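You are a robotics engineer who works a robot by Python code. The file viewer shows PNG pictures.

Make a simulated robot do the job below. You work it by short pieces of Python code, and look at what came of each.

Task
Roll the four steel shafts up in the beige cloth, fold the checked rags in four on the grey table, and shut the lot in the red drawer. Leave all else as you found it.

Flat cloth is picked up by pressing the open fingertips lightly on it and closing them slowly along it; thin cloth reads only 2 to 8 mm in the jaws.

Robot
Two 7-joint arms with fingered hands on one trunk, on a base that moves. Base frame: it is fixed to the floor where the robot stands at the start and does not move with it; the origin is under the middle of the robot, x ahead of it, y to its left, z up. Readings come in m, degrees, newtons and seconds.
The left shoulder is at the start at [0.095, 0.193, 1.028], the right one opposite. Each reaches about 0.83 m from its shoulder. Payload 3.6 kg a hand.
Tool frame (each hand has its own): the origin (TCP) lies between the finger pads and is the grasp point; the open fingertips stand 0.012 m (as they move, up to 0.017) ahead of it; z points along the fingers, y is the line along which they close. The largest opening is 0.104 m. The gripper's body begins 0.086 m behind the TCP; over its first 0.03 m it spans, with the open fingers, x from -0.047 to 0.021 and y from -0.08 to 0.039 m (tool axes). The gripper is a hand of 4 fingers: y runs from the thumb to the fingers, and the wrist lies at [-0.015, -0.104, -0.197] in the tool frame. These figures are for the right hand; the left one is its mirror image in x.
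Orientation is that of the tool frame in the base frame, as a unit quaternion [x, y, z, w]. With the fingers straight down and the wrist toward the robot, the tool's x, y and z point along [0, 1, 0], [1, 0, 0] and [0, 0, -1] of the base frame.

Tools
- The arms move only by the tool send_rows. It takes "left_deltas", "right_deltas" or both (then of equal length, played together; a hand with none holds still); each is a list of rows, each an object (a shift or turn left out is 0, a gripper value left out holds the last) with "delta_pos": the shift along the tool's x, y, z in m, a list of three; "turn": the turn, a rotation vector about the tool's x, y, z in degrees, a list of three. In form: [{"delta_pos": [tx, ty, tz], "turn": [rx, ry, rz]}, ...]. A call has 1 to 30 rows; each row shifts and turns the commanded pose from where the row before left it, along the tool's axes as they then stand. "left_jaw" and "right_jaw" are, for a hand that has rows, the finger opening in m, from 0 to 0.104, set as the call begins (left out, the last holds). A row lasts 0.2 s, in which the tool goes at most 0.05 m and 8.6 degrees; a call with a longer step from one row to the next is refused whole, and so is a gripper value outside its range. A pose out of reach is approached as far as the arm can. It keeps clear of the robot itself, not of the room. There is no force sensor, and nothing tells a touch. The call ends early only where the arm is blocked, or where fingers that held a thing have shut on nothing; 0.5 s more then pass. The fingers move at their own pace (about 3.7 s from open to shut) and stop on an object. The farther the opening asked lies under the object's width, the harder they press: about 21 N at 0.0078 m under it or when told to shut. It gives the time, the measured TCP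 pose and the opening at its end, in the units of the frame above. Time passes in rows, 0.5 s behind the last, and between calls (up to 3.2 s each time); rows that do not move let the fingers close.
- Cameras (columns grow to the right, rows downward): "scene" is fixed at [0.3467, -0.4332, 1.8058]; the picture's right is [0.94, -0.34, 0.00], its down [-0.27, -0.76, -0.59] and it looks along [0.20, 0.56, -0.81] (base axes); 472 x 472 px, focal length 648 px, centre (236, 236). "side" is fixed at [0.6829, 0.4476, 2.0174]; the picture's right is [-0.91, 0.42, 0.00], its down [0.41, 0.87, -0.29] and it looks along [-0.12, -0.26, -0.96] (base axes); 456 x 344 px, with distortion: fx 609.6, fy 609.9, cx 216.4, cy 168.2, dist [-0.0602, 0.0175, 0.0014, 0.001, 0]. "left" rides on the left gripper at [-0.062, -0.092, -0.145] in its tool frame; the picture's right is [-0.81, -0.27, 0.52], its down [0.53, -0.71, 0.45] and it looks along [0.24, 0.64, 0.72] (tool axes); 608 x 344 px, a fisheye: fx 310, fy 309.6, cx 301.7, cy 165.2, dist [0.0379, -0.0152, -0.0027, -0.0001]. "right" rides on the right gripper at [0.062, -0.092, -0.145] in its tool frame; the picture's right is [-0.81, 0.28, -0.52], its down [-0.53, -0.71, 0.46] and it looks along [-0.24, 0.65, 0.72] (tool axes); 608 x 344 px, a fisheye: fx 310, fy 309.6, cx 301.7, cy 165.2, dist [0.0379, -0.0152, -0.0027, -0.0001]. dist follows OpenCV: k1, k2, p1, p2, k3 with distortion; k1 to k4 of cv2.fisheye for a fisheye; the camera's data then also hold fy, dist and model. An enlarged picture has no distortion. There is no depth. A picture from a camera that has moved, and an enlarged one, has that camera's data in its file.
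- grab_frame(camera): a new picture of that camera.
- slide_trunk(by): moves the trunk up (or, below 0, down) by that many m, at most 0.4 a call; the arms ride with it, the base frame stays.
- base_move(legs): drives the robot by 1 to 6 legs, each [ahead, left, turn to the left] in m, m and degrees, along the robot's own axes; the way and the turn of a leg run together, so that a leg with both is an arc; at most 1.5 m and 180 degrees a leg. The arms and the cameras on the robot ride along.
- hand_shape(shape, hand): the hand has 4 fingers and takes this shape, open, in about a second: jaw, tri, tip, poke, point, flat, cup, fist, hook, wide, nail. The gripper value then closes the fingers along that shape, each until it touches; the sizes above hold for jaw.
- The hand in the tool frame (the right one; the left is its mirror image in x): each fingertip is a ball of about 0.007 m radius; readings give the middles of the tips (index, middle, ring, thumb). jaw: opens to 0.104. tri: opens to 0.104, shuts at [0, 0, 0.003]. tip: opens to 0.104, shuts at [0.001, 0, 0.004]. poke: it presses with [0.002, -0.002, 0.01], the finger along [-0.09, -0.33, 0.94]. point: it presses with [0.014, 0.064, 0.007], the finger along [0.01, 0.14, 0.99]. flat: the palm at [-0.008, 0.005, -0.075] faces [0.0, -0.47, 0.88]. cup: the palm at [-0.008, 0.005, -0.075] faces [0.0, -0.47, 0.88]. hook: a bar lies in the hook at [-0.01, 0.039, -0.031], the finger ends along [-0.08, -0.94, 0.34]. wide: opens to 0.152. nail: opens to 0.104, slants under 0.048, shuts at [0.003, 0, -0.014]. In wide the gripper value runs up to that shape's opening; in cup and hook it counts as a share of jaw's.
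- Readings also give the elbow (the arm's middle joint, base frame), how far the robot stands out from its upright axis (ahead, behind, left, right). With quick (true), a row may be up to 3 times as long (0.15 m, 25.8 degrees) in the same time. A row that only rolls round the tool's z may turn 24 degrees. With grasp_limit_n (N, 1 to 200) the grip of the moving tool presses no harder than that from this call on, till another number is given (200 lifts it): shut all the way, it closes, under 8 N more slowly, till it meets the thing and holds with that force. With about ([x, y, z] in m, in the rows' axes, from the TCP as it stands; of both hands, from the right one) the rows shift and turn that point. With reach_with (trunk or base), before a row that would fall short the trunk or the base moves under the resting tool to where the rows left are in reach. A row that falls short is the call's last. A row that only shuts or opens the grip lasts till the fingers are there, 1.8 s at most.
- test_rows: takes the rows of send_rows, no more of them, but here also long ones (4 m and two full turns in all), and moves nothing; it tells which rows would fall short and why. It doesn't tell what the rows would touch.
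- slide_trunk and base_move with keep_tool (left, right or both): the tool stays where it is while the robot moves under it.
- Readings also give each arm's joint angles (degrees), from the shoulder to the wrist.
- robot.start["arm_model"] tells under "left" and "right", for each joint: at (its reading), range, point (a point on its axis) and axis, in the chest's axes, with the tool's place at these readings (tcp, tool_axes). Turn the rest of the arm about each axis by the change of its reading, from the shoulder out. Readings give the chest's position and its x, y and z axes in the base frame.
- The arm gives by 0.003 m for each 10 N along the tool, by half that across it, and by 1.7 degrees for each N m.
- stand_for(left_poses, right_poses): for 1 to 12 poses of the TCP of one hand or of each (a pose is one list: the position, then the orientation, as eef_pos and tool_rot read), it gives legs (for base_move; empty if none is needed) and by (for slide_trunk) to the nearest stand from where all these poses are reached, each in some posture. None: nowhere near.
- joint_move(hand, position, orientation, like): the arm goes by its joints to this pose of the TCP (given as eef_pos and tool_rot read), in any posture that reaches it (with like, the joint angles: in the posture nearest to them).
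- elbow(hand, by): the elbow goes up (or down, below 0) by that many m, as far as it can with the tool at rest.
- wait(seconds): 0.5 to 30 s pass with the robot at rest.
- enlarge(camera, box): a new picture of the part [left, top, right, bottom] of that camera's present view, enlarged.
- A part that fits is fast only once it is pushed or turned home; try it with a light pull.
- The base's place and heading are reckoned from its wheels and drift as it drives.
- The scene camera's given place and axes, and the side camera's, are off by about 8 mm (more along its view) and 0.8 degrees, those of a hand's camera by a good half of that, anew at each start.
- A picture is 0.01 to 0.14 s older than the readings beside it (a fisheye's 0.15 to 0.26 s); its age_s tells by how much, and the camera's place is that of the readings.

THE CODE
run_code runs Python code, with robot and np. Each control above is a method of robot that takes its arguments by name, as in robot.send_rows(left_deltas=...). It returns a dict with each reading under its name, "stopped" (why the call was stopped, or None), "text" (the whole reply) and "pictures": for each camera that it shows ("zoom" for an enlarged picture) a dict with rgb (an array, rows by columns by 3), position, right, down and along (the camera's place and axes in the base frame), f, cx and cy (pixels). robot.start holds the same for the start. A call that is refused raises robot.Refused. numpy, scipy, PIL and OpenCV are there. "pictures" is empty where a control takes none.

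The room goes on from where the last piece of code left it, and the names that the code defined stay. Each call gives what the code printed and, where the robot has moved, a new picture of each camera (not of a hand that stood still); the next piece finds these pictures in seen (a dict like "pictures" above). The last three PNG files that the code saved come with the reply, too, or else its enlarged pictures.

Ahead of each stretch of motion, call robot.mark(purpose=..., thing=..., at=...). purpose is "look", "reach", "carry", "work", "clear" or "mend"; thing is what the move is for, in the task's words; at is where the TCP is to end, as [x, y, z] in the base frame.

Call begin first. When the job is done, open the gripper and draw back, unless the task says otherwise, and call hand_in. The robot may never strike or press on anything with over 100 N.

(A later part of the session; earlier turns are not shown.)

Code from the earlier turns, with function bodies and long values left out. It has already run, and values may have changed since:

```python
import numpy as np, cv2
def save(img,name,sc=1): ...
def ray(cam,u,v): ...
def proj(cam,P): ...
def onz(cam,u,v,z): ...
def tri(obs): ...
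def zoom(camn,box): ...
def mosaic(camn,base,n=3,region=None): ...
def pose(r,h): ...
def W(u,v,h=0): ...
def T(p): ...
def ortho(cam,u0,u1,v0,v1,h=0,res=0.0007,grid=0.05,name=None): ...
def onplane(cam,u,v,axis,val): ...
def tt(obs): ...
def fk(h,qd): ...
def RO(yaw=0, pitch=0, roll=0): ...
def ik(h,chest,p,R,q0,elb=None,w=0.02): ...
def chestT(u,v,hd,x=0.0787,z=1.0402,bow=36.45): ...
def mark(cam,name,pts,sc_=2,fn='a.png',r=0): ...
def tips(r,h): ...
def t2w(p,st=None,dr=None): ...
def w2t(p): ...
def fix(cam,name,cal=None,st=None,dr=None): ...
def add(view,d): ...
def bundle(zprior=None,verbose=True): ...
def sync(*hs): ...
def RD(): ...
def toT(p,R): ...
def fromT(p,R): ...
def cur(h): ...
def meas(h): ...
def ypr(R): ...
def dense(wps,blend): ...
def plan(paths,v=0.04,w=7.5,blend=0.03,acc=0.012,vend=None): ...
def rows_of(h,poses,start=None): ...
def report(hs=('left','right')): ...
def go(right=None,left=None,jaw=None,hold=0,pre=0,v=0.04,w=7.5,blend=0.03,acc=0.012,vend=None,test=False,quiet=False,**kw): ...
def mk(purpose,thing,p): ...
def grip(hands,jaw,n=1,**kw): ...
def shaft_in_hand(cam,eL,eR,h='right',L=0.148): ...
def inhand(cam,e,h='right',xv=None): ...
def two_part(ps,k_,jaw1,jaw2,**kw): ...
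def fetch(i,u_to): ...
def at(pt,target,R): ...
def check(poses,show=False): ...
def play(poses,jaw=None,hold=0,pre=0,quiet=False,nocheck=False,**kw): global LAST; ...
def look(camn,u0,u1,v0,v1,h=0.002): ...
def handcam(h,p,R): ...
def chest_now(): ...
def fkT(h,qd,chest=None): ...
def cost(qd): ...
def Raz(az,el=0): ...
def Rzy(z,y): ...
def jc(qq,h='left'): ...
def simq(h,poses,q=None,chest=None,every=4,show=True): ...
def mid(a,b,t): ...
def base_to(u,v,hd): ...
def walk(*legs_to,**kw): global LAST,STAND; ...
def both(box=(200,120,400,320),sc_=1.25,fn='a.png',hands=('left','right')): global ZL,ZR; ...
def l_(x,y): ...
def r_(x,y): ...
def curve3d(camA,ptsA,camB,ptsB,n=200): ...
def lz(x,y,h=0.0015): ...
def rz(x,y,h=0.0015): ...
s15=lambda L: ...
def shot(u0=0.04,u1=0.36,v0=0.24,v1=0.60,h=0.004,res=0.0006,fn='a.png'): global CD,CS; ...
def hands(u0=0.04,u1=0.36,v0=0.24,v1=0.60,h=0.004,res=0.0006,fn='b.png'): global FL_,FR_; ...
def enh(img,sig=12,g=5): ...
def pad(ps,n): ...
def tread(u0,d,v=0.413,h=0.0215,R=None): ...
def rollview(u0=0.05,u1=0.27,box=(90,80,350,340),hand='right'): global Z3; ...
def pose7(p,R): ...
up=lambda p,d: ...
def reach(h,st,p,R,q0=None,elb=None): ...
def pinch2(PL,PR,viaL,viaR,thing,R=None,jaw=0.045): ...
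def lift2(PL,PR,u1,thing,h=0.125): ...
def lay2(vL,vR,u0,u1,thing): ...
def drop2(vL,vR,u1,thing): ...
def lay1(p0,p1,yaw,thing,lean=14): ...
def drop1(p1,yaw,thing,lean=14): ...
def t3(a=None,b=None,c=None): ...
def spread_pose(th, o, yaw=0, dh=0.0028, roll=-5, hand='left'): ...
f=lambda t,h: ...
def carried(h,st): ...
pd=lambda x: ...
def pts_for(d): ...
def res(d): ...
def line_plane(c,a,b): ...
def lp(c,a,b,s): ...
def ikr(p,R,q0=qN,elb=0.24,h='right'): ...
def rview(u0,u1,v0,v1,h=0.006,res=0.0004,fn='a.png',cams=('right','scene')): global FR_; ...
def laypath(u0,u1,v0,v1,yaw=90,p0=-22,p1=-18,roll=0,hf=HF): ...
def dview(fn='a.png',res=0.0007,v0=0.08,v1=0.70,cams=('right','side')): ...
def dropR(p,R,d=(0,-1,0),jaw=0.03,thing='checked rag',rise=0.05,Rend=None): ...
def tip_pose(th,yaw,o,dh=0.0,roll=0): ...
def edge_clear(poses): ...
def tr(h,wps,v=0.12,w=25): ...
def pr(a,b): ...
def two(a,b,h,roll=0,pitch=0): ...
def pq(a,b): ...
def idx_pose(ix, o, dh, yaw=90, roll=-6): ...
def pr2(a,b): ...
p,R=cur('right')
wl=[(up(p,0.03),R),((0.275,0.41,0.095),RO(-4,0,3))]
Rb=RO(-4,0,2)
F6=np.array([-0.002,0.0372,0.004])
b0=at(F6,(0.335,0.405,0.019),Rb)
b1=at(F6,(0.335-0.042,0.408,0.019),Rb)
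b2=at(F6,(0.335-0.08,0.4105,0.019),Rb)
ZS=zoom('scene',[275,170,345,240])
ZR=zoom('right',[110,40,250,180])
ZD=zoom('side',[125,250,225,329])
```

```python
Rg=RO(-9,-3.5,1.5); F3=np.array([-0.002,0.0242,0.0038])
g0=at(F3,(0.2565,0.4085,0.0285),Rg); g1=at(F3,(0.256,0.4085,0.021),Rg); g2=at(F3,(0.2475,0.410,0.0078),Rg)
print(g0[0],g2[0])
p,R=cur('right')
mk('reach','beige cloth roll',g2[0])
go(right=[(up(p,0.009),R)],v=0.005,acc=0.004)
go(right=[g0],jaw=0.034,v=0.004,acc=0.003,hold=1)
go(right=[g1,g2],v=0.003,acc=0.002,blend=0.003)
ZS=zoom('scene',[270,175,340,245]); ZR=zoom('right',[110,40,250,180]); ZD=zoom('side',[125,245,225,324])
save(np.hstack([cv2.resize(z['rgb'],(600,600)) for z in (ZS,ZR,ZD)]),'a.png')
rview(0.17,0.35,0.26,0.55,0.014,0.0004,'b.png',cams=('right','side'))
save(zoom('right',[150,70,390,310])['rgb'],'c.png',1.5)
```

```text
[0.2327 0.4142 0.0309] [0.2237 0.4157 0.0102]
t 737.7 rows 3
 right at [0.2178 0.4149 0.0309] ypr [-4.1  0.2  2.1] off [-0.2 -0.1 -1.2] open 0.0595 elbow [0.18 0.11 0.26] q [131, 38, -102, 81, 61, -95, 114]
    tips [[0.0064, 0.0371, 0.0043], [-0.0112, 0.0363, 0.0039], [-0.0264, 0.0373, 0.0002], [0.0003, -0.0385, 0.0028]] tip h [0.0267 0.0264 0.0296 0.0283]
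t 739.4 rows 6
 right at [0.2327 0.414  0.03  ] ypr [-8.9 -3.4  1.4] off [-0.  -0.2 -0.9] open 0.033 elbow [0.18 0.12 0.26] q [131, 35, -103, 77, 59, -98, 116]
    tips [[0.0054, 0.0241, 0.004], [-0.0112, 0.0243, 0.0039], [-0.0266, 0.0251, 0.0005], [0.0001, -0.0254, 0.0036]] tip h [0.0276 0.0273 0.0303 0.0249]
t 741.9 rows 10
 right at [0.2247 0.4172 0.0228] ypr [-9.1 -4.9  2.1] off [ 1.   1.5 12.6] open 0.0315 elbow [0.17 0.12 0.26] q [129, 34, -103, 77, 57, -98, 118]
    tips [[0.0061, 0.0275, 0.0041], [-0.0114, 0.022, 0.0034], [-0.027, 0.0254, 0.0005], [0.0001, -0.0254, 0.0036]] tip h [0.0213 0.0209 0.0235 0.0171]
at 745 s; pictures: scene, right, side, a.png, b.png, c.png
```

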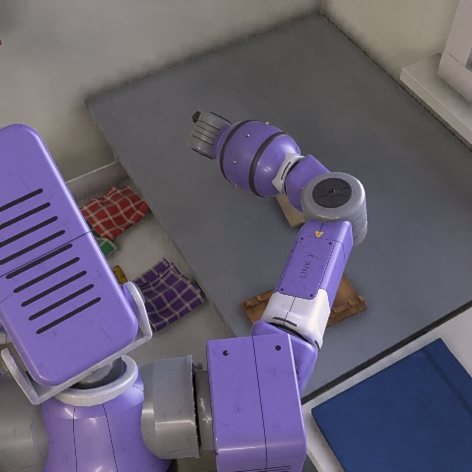

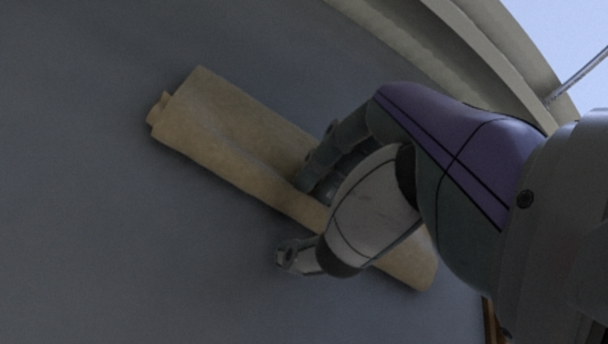

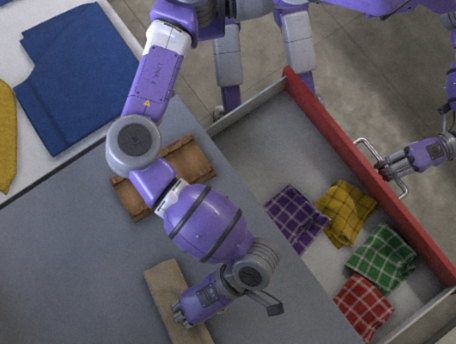

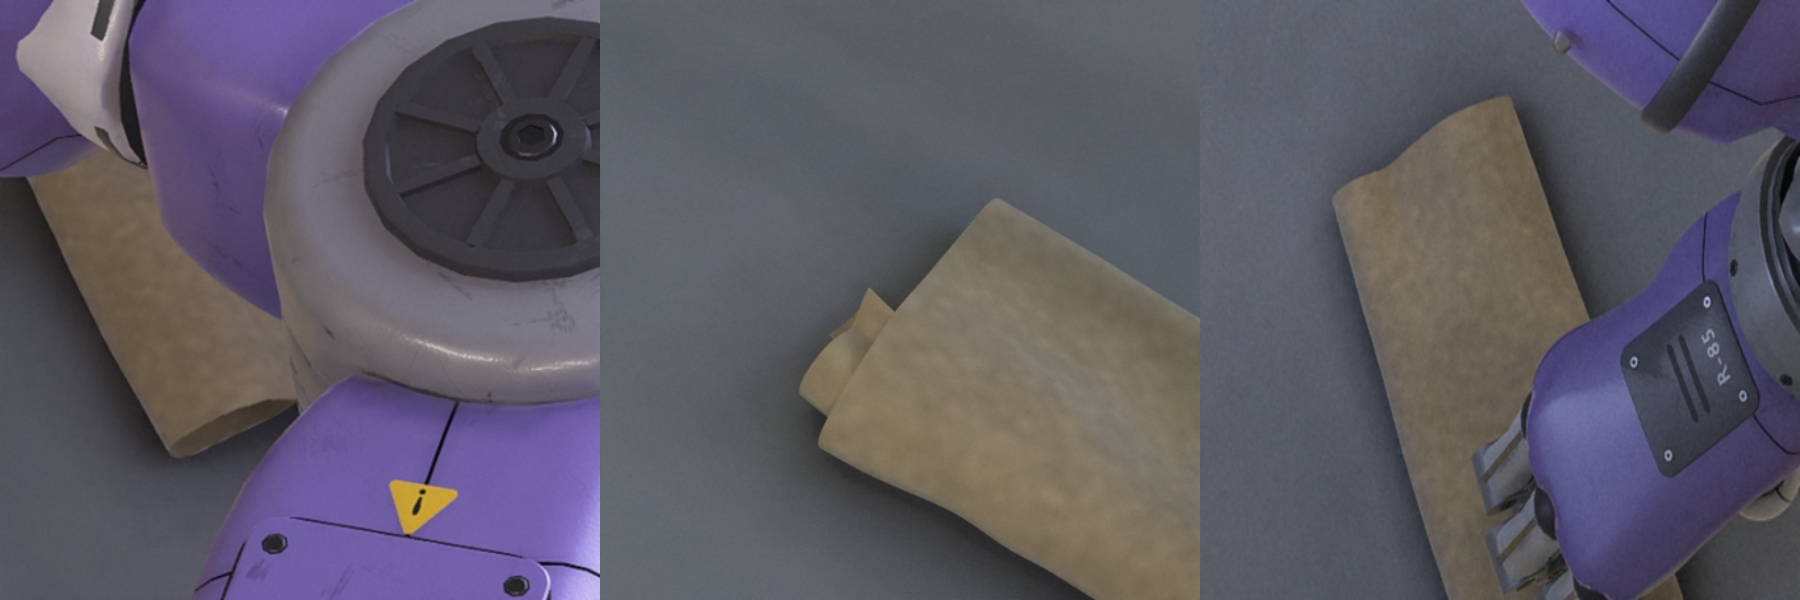

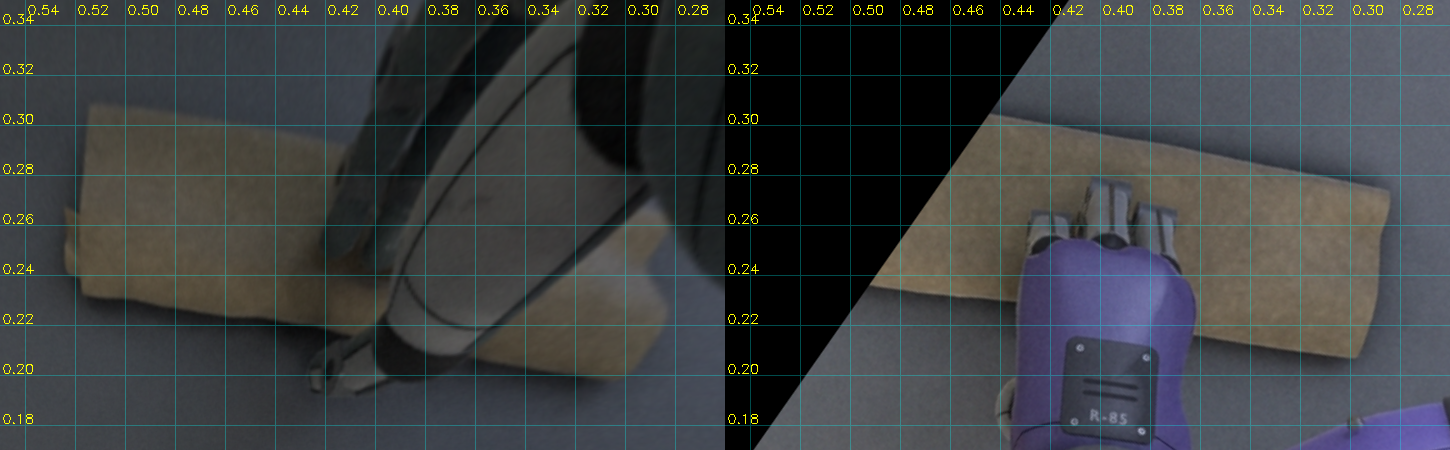

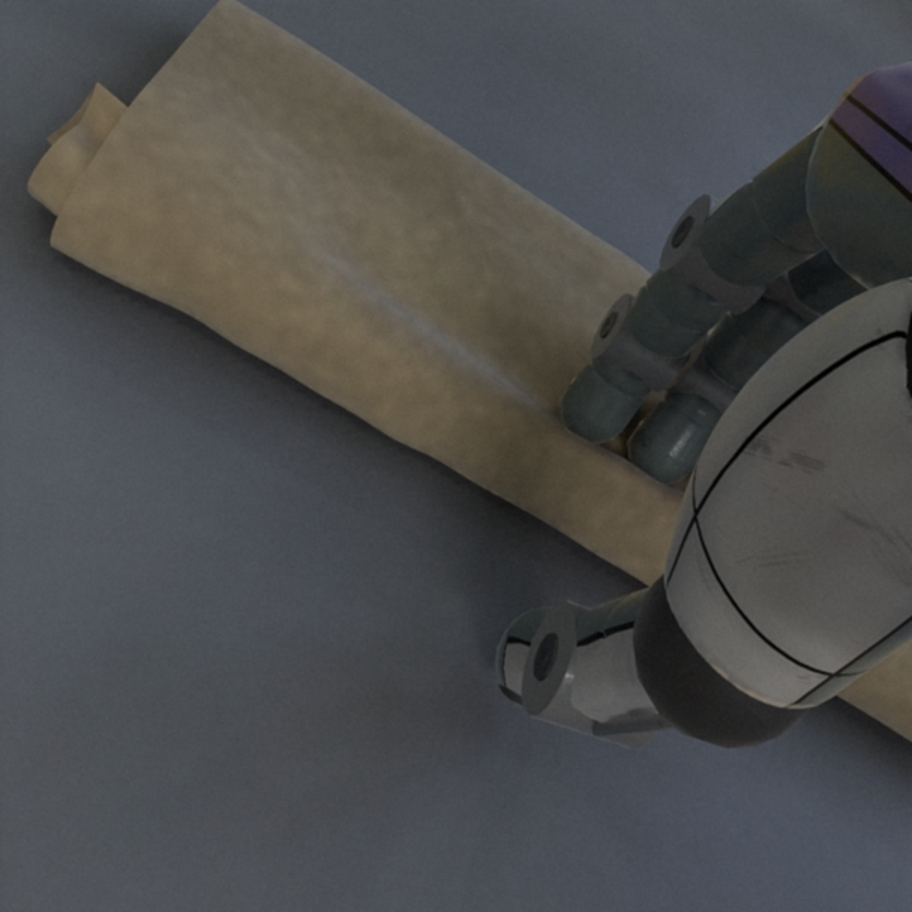

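```python
ZR=zoom('right',[260,140,350,230]); save(ZR['rgb'],'a.png',1.5)
p,R=cur('right'); mk('reach','beige cloth roll',up(p,0.011))
go(right=[(up(p,0.011),R)],v=0.005,acc=0.003)
ZR2=zoom('right',[200,110,350,260]); save(np.hstack([ZR2['rgb'],enh(ZR2['rgb'],25,2.5)]),'b.png',1.3)
```

```text
t 746.2 rows 4
 right at [0.2238 0.4153 0.0205] ypr [-8.9 -3.5  1.4] off [ 0.1 -0.4 -0.7] open 0.033 elbow [0.17 0.12 0.26] q [129, 34, -102, 77, 58, -98, 118]
    tips [[0.0057, 0.0219, 0.0046], [-0.0108, 0.0264, 0.0041], [-0.0267, 0.0251, 0.0008], [0.0001, -0.0254, 0.0036]] tip h [0.0174 0.0178 0.0206 0.0154]
at 747 s; pictures: scene, side, a.png, b.png
```

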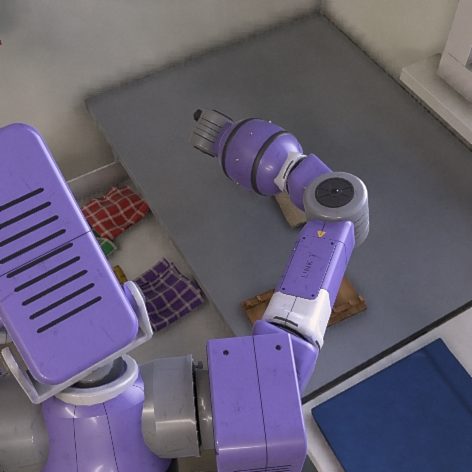

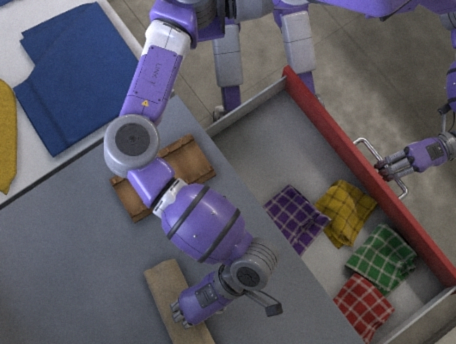

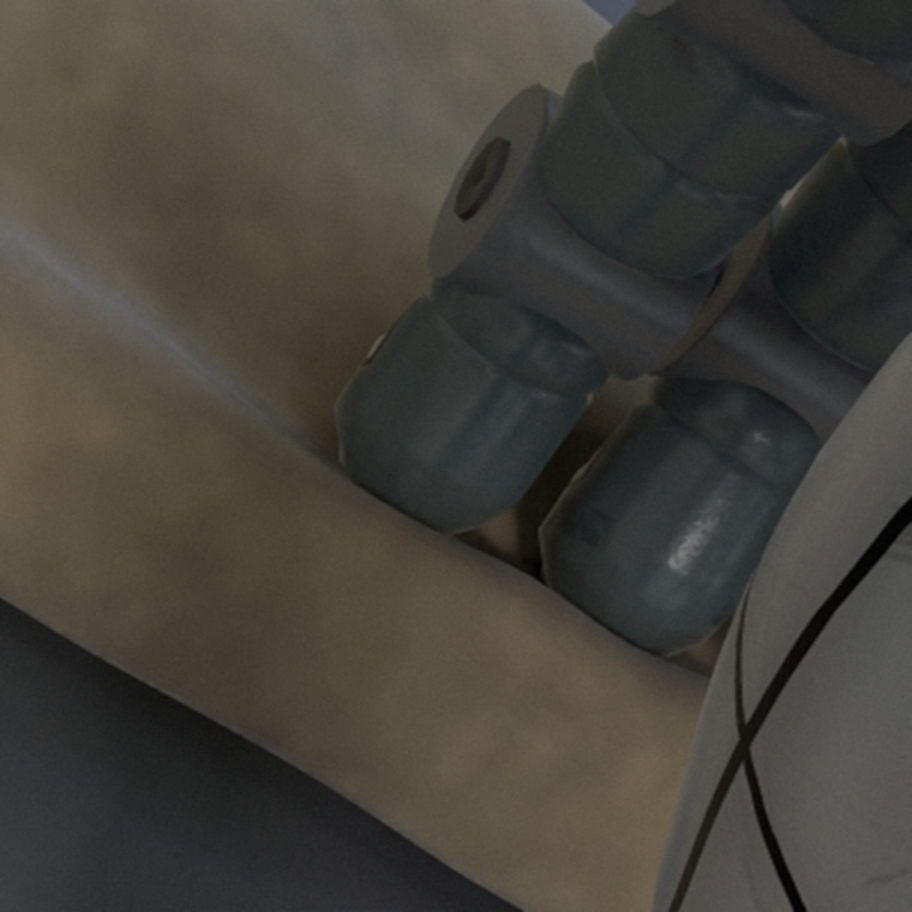

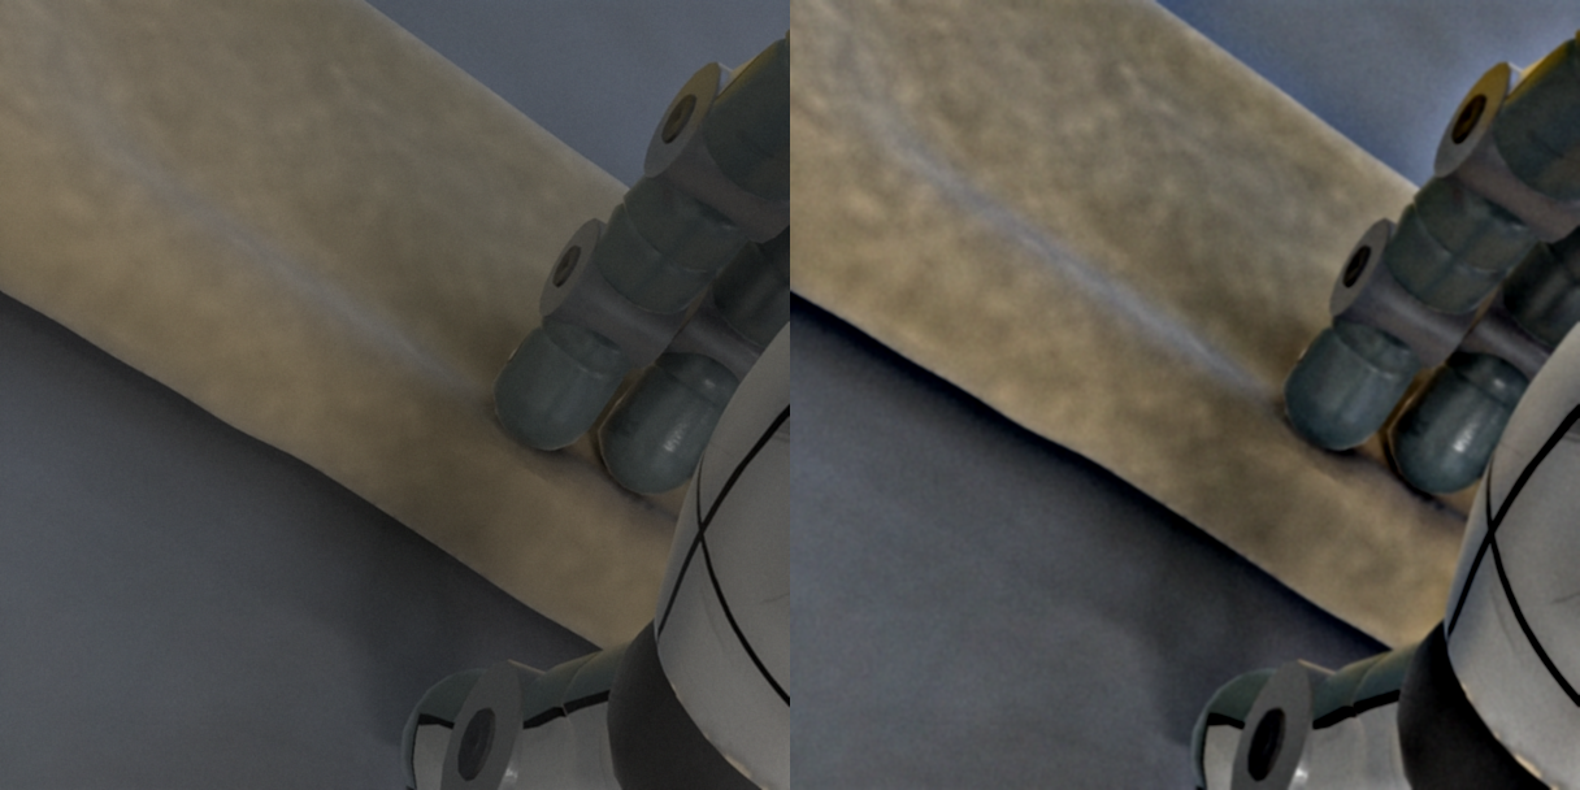

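```python
rview(0.17,0.35,0.26,0.55,0.012,0.0004,'b.png',cams=('right','side'))
ZS=zoom('scene',[270,175,340,245]); ZR=zoom('right',[110,40,250,180]); ZD=zoom('side',[125,245,225,324])
save(np.hstack([cv2.resize(z['rgb'],(600,600)) for z in (ZS,ZR,ZD)]),'a.png')
```

```text
at 747 s; pictures: b.png, a.png
```

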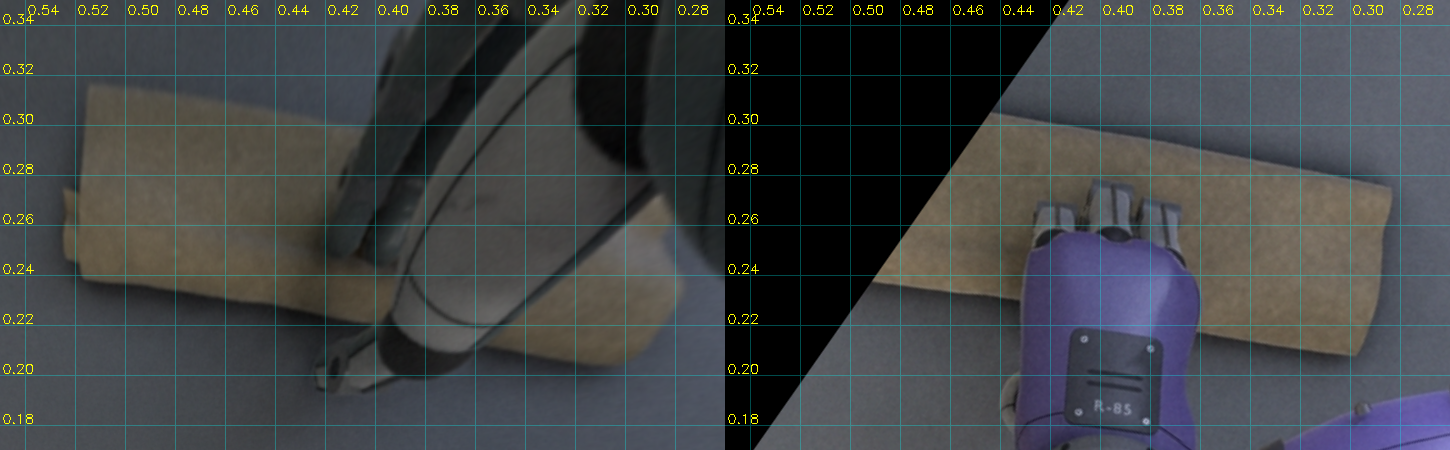

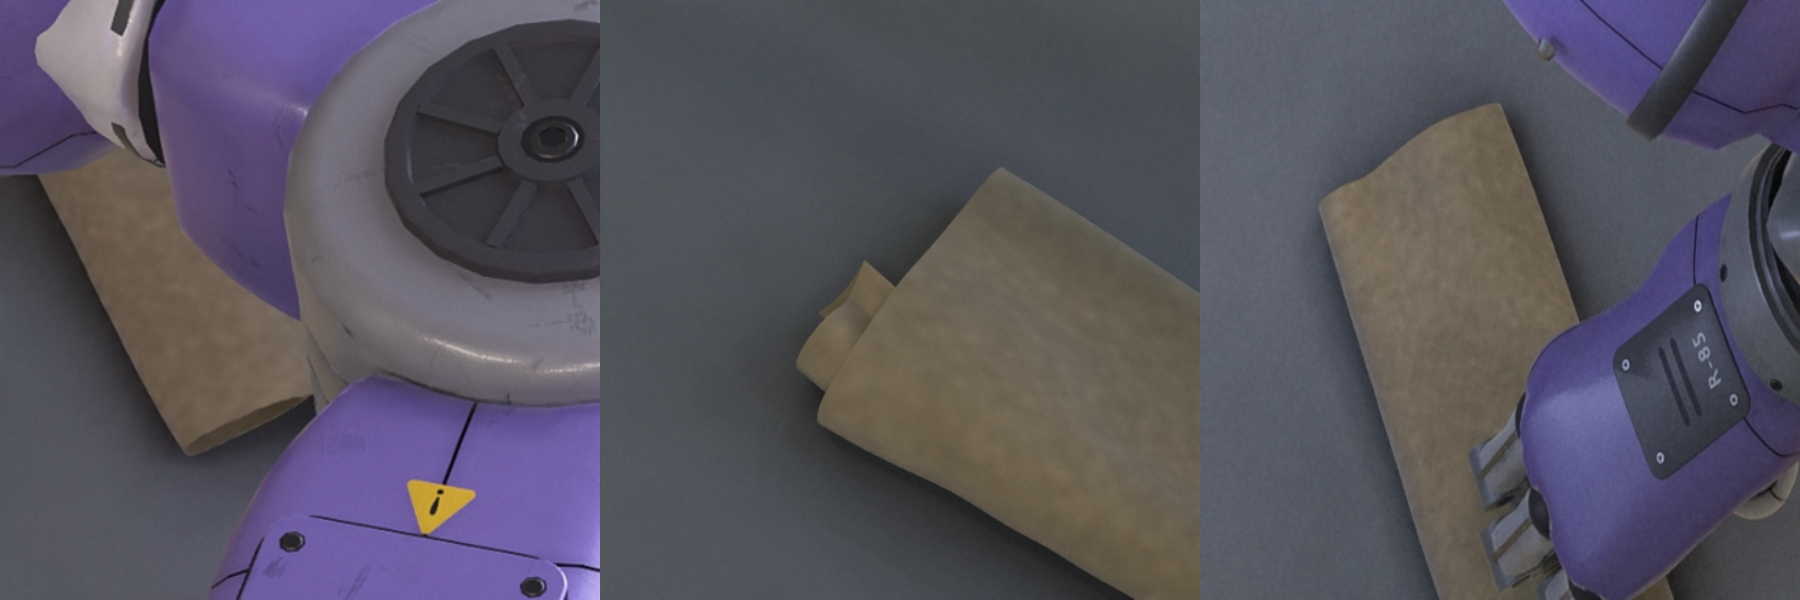

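```python
mk('reach','beige cloth roll',g2[0]); go(right=[g2],v=0.004,acc=0.002,vend=0.001,hold=1)
ZR=zoom('right',[150,70,390,310]); save(ZR['rgb'],'c.png',1.5)
rview(0.17,0.35,0.26,0.55,0.012,0.0004,'b.png',cams=('right','side'))
```

```text
t 748.9 rows 7
 right at [0.2244 0.4158 0.0168] ypr [-9.1 -4.1  1.7] off [0.7 0.2 6.6] open 0.0335 elbow [0.17 0.12 0.26] q [130, 34, -104, 77, 58, -97, 119]
    tips [[0.0061, 0.0236, 0.0038], [-0.0109, 0.0239, 0.0035], [-0.0271, 0.0245, -0.0004], [0.0001, -0.0254, 0.0036]] tip h [0.0149 0.0147 0.0182 0.0114]
at 749 s; pictures: scene, right, side, c.png, b.png
```

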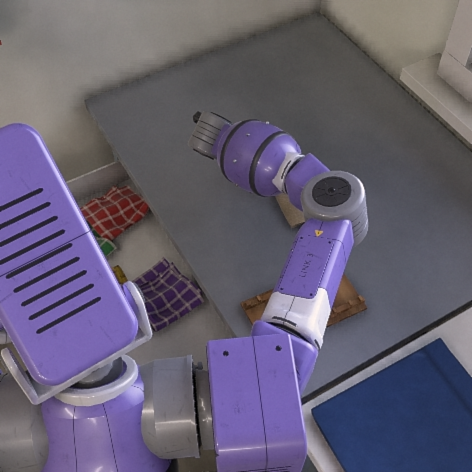

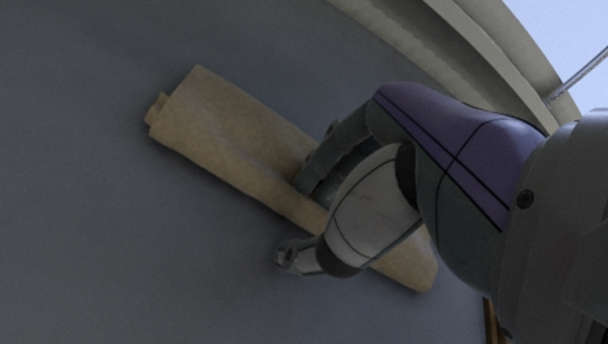

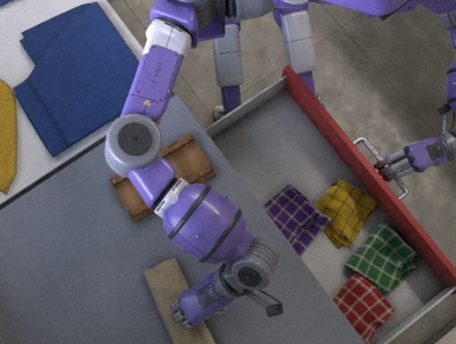

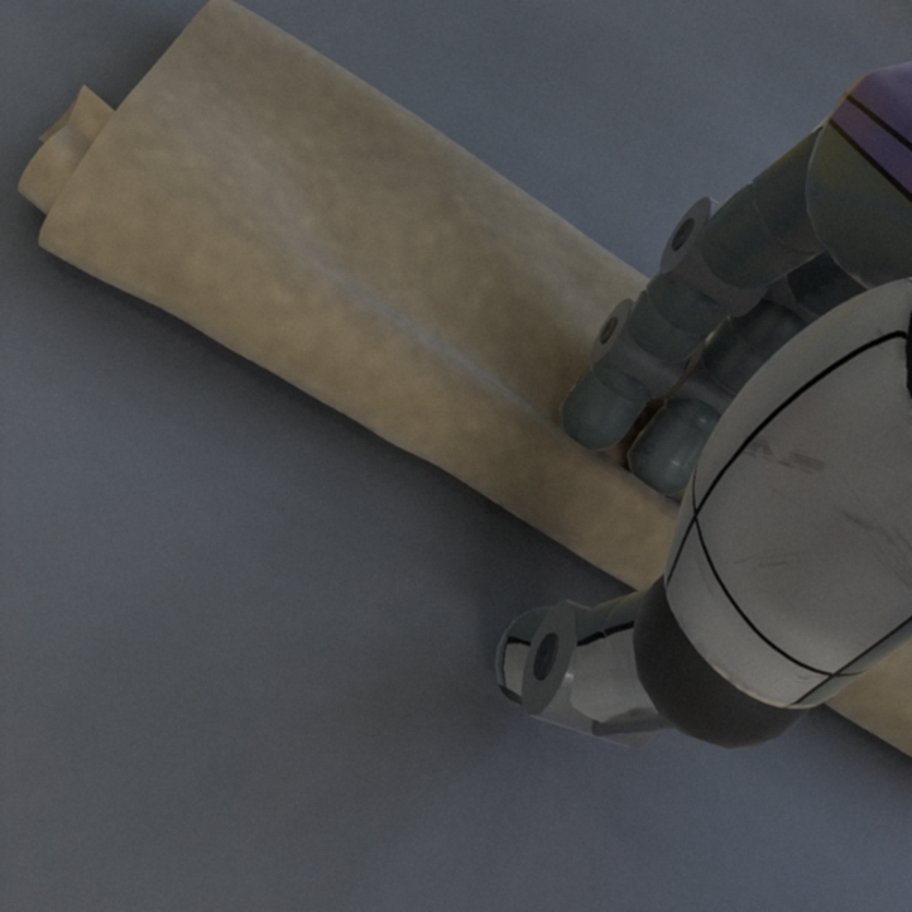

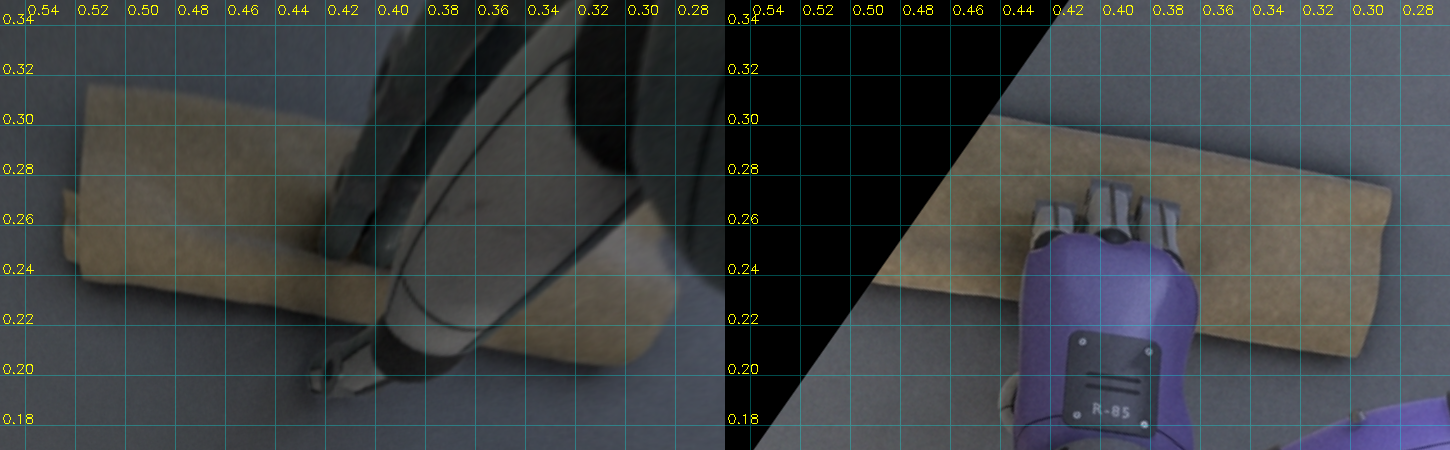

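```python
Rg=RO(-9,-9,1.5); F4=np.array([-0.002,0.0183,0.0038])
g3=at(F4,(0.2475,0.4105,0.0195),Rg); g4=at(F4,(0.2465,0.4107,0.0095),Rg)
p,R=cur('right')
mk('reach','beige cloth roll',g4[0])
go(right=[(up(p,0.011),R)],v=0.005,acc=0.003)
go(right=[g3],jaw=0.022,v=0.004,w=2.5,acc=0.003,hold=1)
go(right=[g4],v=0.004,acc=0.002,vend=0.001,hold=2)
ZR=zoom('right',[150,70,390,310]); save(ZR['rgb'],'c.png',1.5)
rview(0.17,0.35,0.26,0.55,0.012,0.0004,'b.png',cams=('right','side'))
```

```text
t 750.2 rows 4
 right at [0.2233 0.4159 0.0204] ypr [-8.9 -3.4  1.4] off [-0.4  0.2 -0.8] open 0.0325 elbow [0.17 0.12 0.26] q [130, 34, -103, 77, 59, -98, 118]
    tips [[0.0061, 0.0236, 0.0038], [-0.0106, 0.0253, 0.0054], [-0.0268, 0.0246, 0.0013], [0.0001, -0.0254, 0.0036]] tip h [0.0182 0.0162 0.0199 0.0153]
t 751.9 rows 5
 right at [0.2291 0.4156 0.0195] ypr [-8.9 -8.7  1.5] off [-0.2  0.3 -0.9] open 0.0216 elbow [0.17 0.13 0.26] q [130, 33, -105, 78, 55, -99, 120]
    tips [[0.006, 0.018, 0.004], [-0.0108, 0.018, 0.0047], [-0.0269, 0.0189, 0.0], [-0.0001, -0.0175, 0.0029]] tip h [0.0184 0.0173 0.0217 0.014 ]
t 754.1 rows 8
 right at [0.2299 0.4157 0.0157] ypr [-9.1 -9.3  1.7] off [1.6 0.2 5.3] open 0.0229 elbow [0.17 0.13 0.26] q [129, 32, -106, 77, 54, -99, 120]
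    tips [[0.0063, 0.0187, 0.0038], [-0.0108, 0.018, 0.0047], [-0.0269, 0.0189, 0.0], [0.0002, -0.0195, 0.0024]] tip h [0.0152 0.0137 0.018  0.0102]
at 754 s; pictures: scene, right, side, c.png, b.png
```

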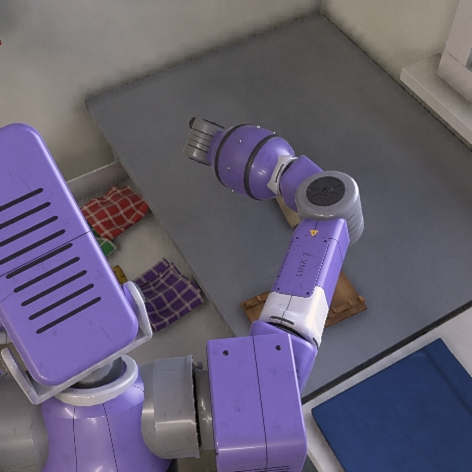

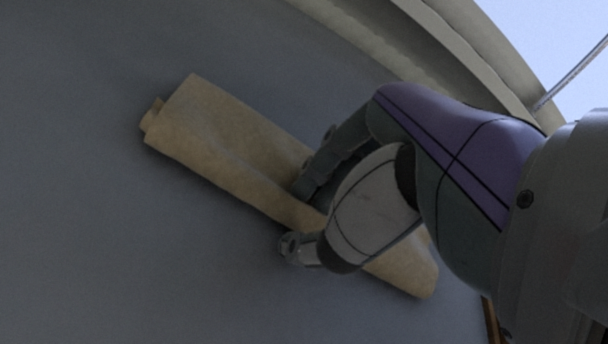

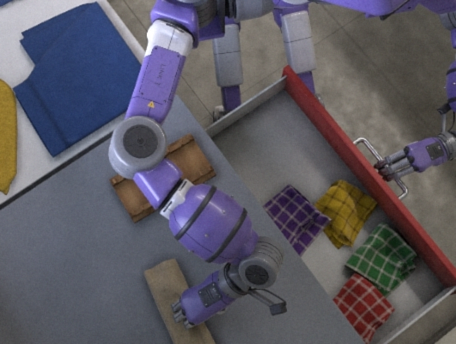

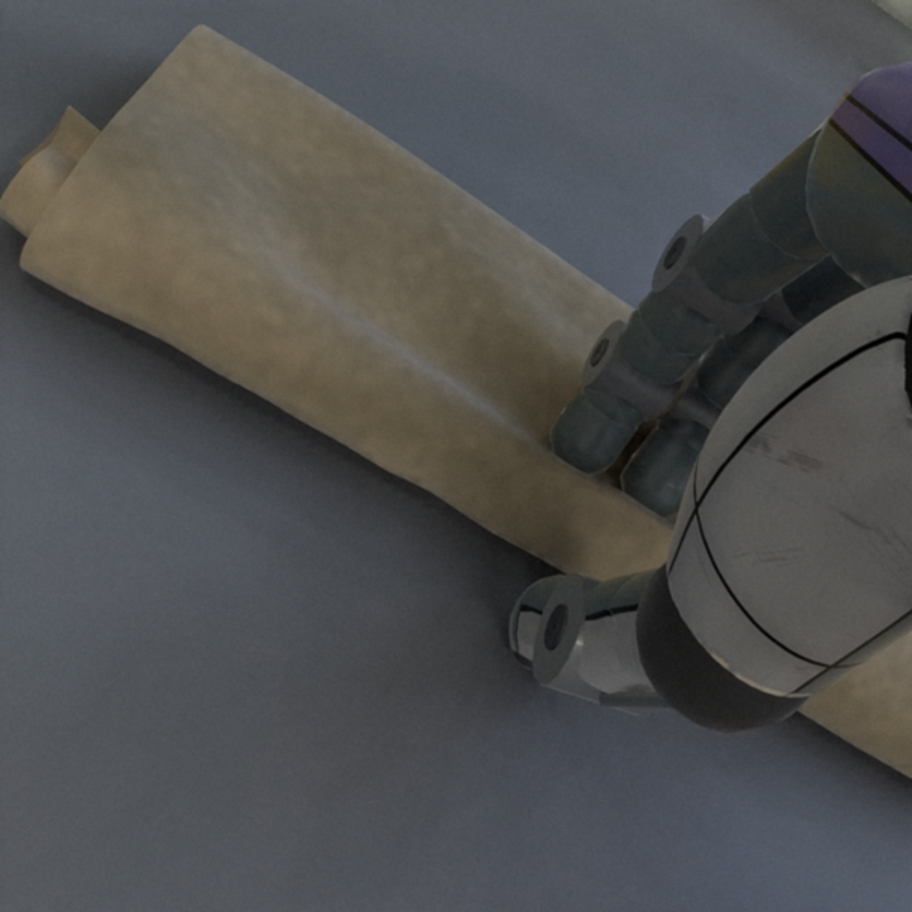

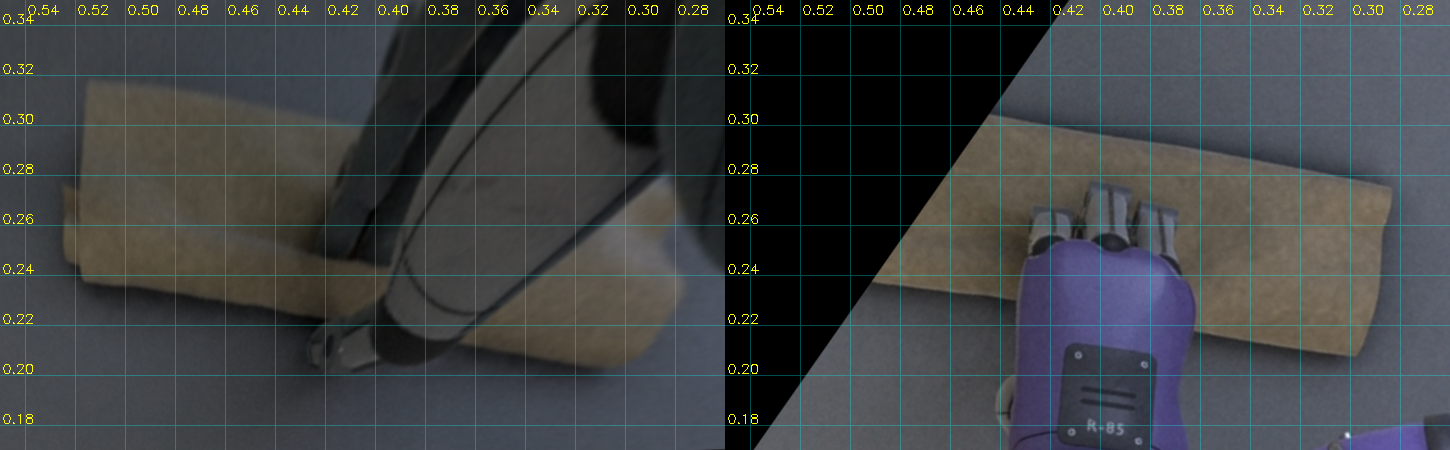

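```python
Rg=RO(-9,-15.5,2.5)
g5=at(F4,(0.2475,0.4106,0.0097),Rg)
mk('reach','beige cloth roll',g5[0]); go(right=[g5],v=0.003,w=2.2,acc=0.003)
mk('work','beige cloth roll',g5[0]); grip(['right'],0.0,n=2)
ZR=zoom('right',[150,70,390,310]); save(ZR['rgb'],'c.png',1.5)
rview(0.17,0.35,0.26,0.55,0.012,0.0004,'b.png',cams=('right','side'))
```

```text
t 755.4 rows 4
 right at [0.228  0.4165 0.0159] ypr [ -9.1 -15.5   3. ] off [-1.3  1.1  7.3] open 0.0213 elbow [0.16 0.14 0.25] q [129, 31, -108, 79, 50, -102, 124]
    tips [[0.0063, 0.0183, 0.0048], [-0.0115, 0.019, 0.0053], [-0.0269, 0.0189, 0.0], [-0.0008, -0.0173, 0.003]] tip h [0.0165 0.0153 0.0196 0.0083]
t 757.4 rows 2
 right at [0.2296 0.4162 0.0157] ypr [ -9.2 -15.9   3. ] off [0.3 0.9 7.1] open 0.0096 elbow [0.16 0.14 0.25] q [129, 31, -108, 79, 50, -102, 124]
    tips [[0.0061, 0.0169, 0.0049], [-0.0108, 0.016, 0.004], [-0.0282, 0.0127, -0.0006], [0.0001, -0.0079, 0.003]] tip h [0.0159 0.0157 0.0183 0.0107]
at 757 s; pictures: scene, right, side, c.png, b.png
```

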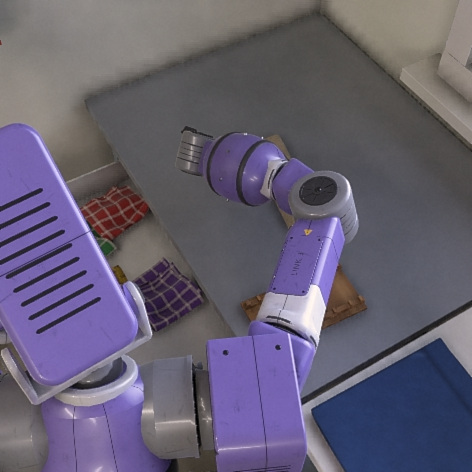

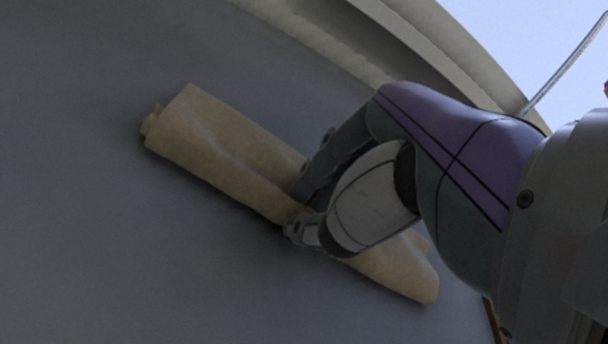

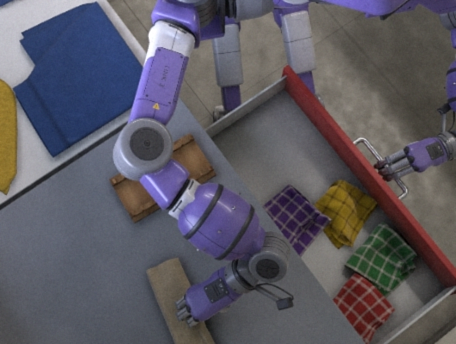

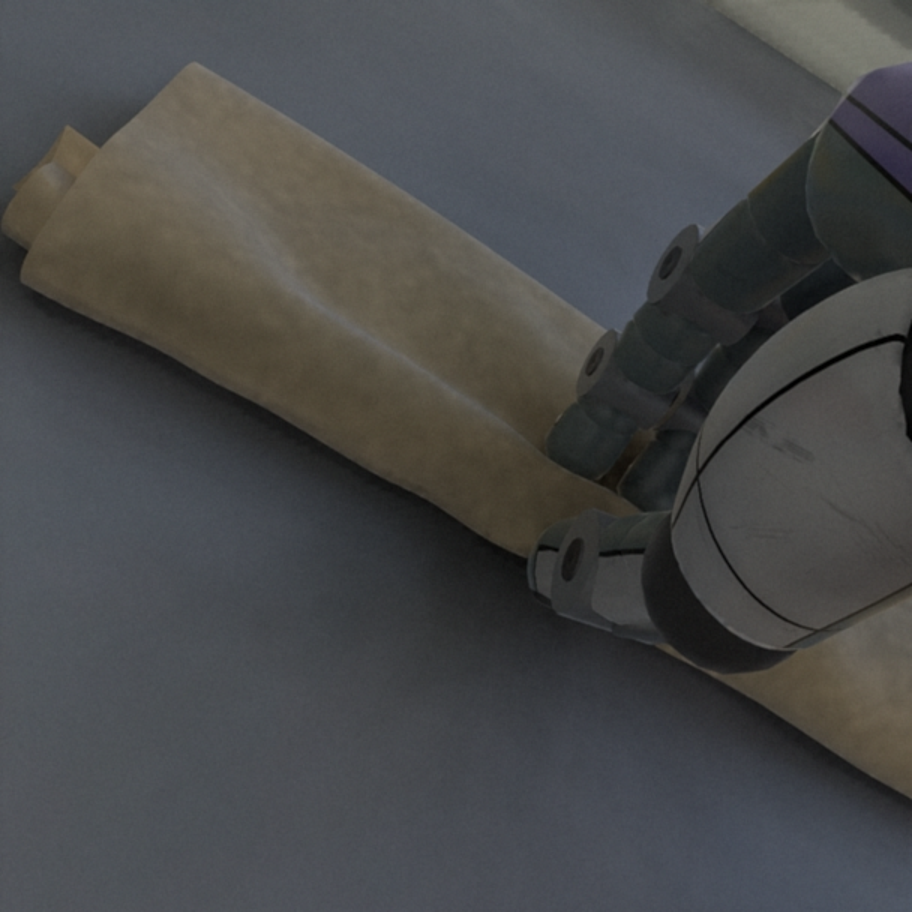

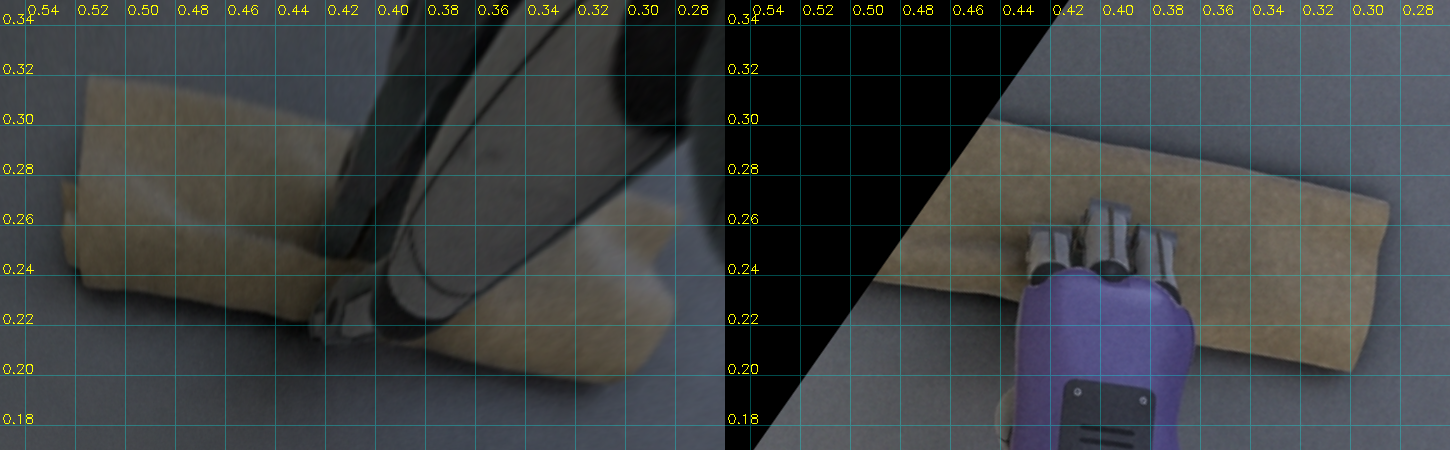

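```python
p,R=cur('right')
mk('carry','beige cloth roll',up(p,0.02)); go(right=[(up(p,0.019),R)],v=0.002,acc=0.001)
ZR=zoom('right',[130,70,390,330]); save(ZR['rgb'],'c.png',1.5)
ZL=zoom('left',[220,80,340,170]); ZS=zoom('scene',[265,175,335,245]); save(np.hstack([cv2.resize(ZL['rgb'],(800,600)),cv2.resize(ZS['rgb'],(600,600))]),'a.png')
```

```text
t 760.4 rows 12
 right at [0.2294 0.4154 0.0264] ypr [ -9.  -15.5   2.6] off [ 0.   0.1 -1.2] open 0.0036 elbow [0.16 0.14 0.26] q [131, 31, -108, 80, 51, -102, 123]
    tips [[0.0065, 0.011, 0.0041], [-0.0107, 0.0097, 0.0015], [-0.0273, 0.0076, -0.0013], [0.0007, -0.0006, 0.0008]] tip h [0.0257 0.0271 0.0285 0.0255]
at 760 s; pictures: scene, right, side, c.png, a.png
```

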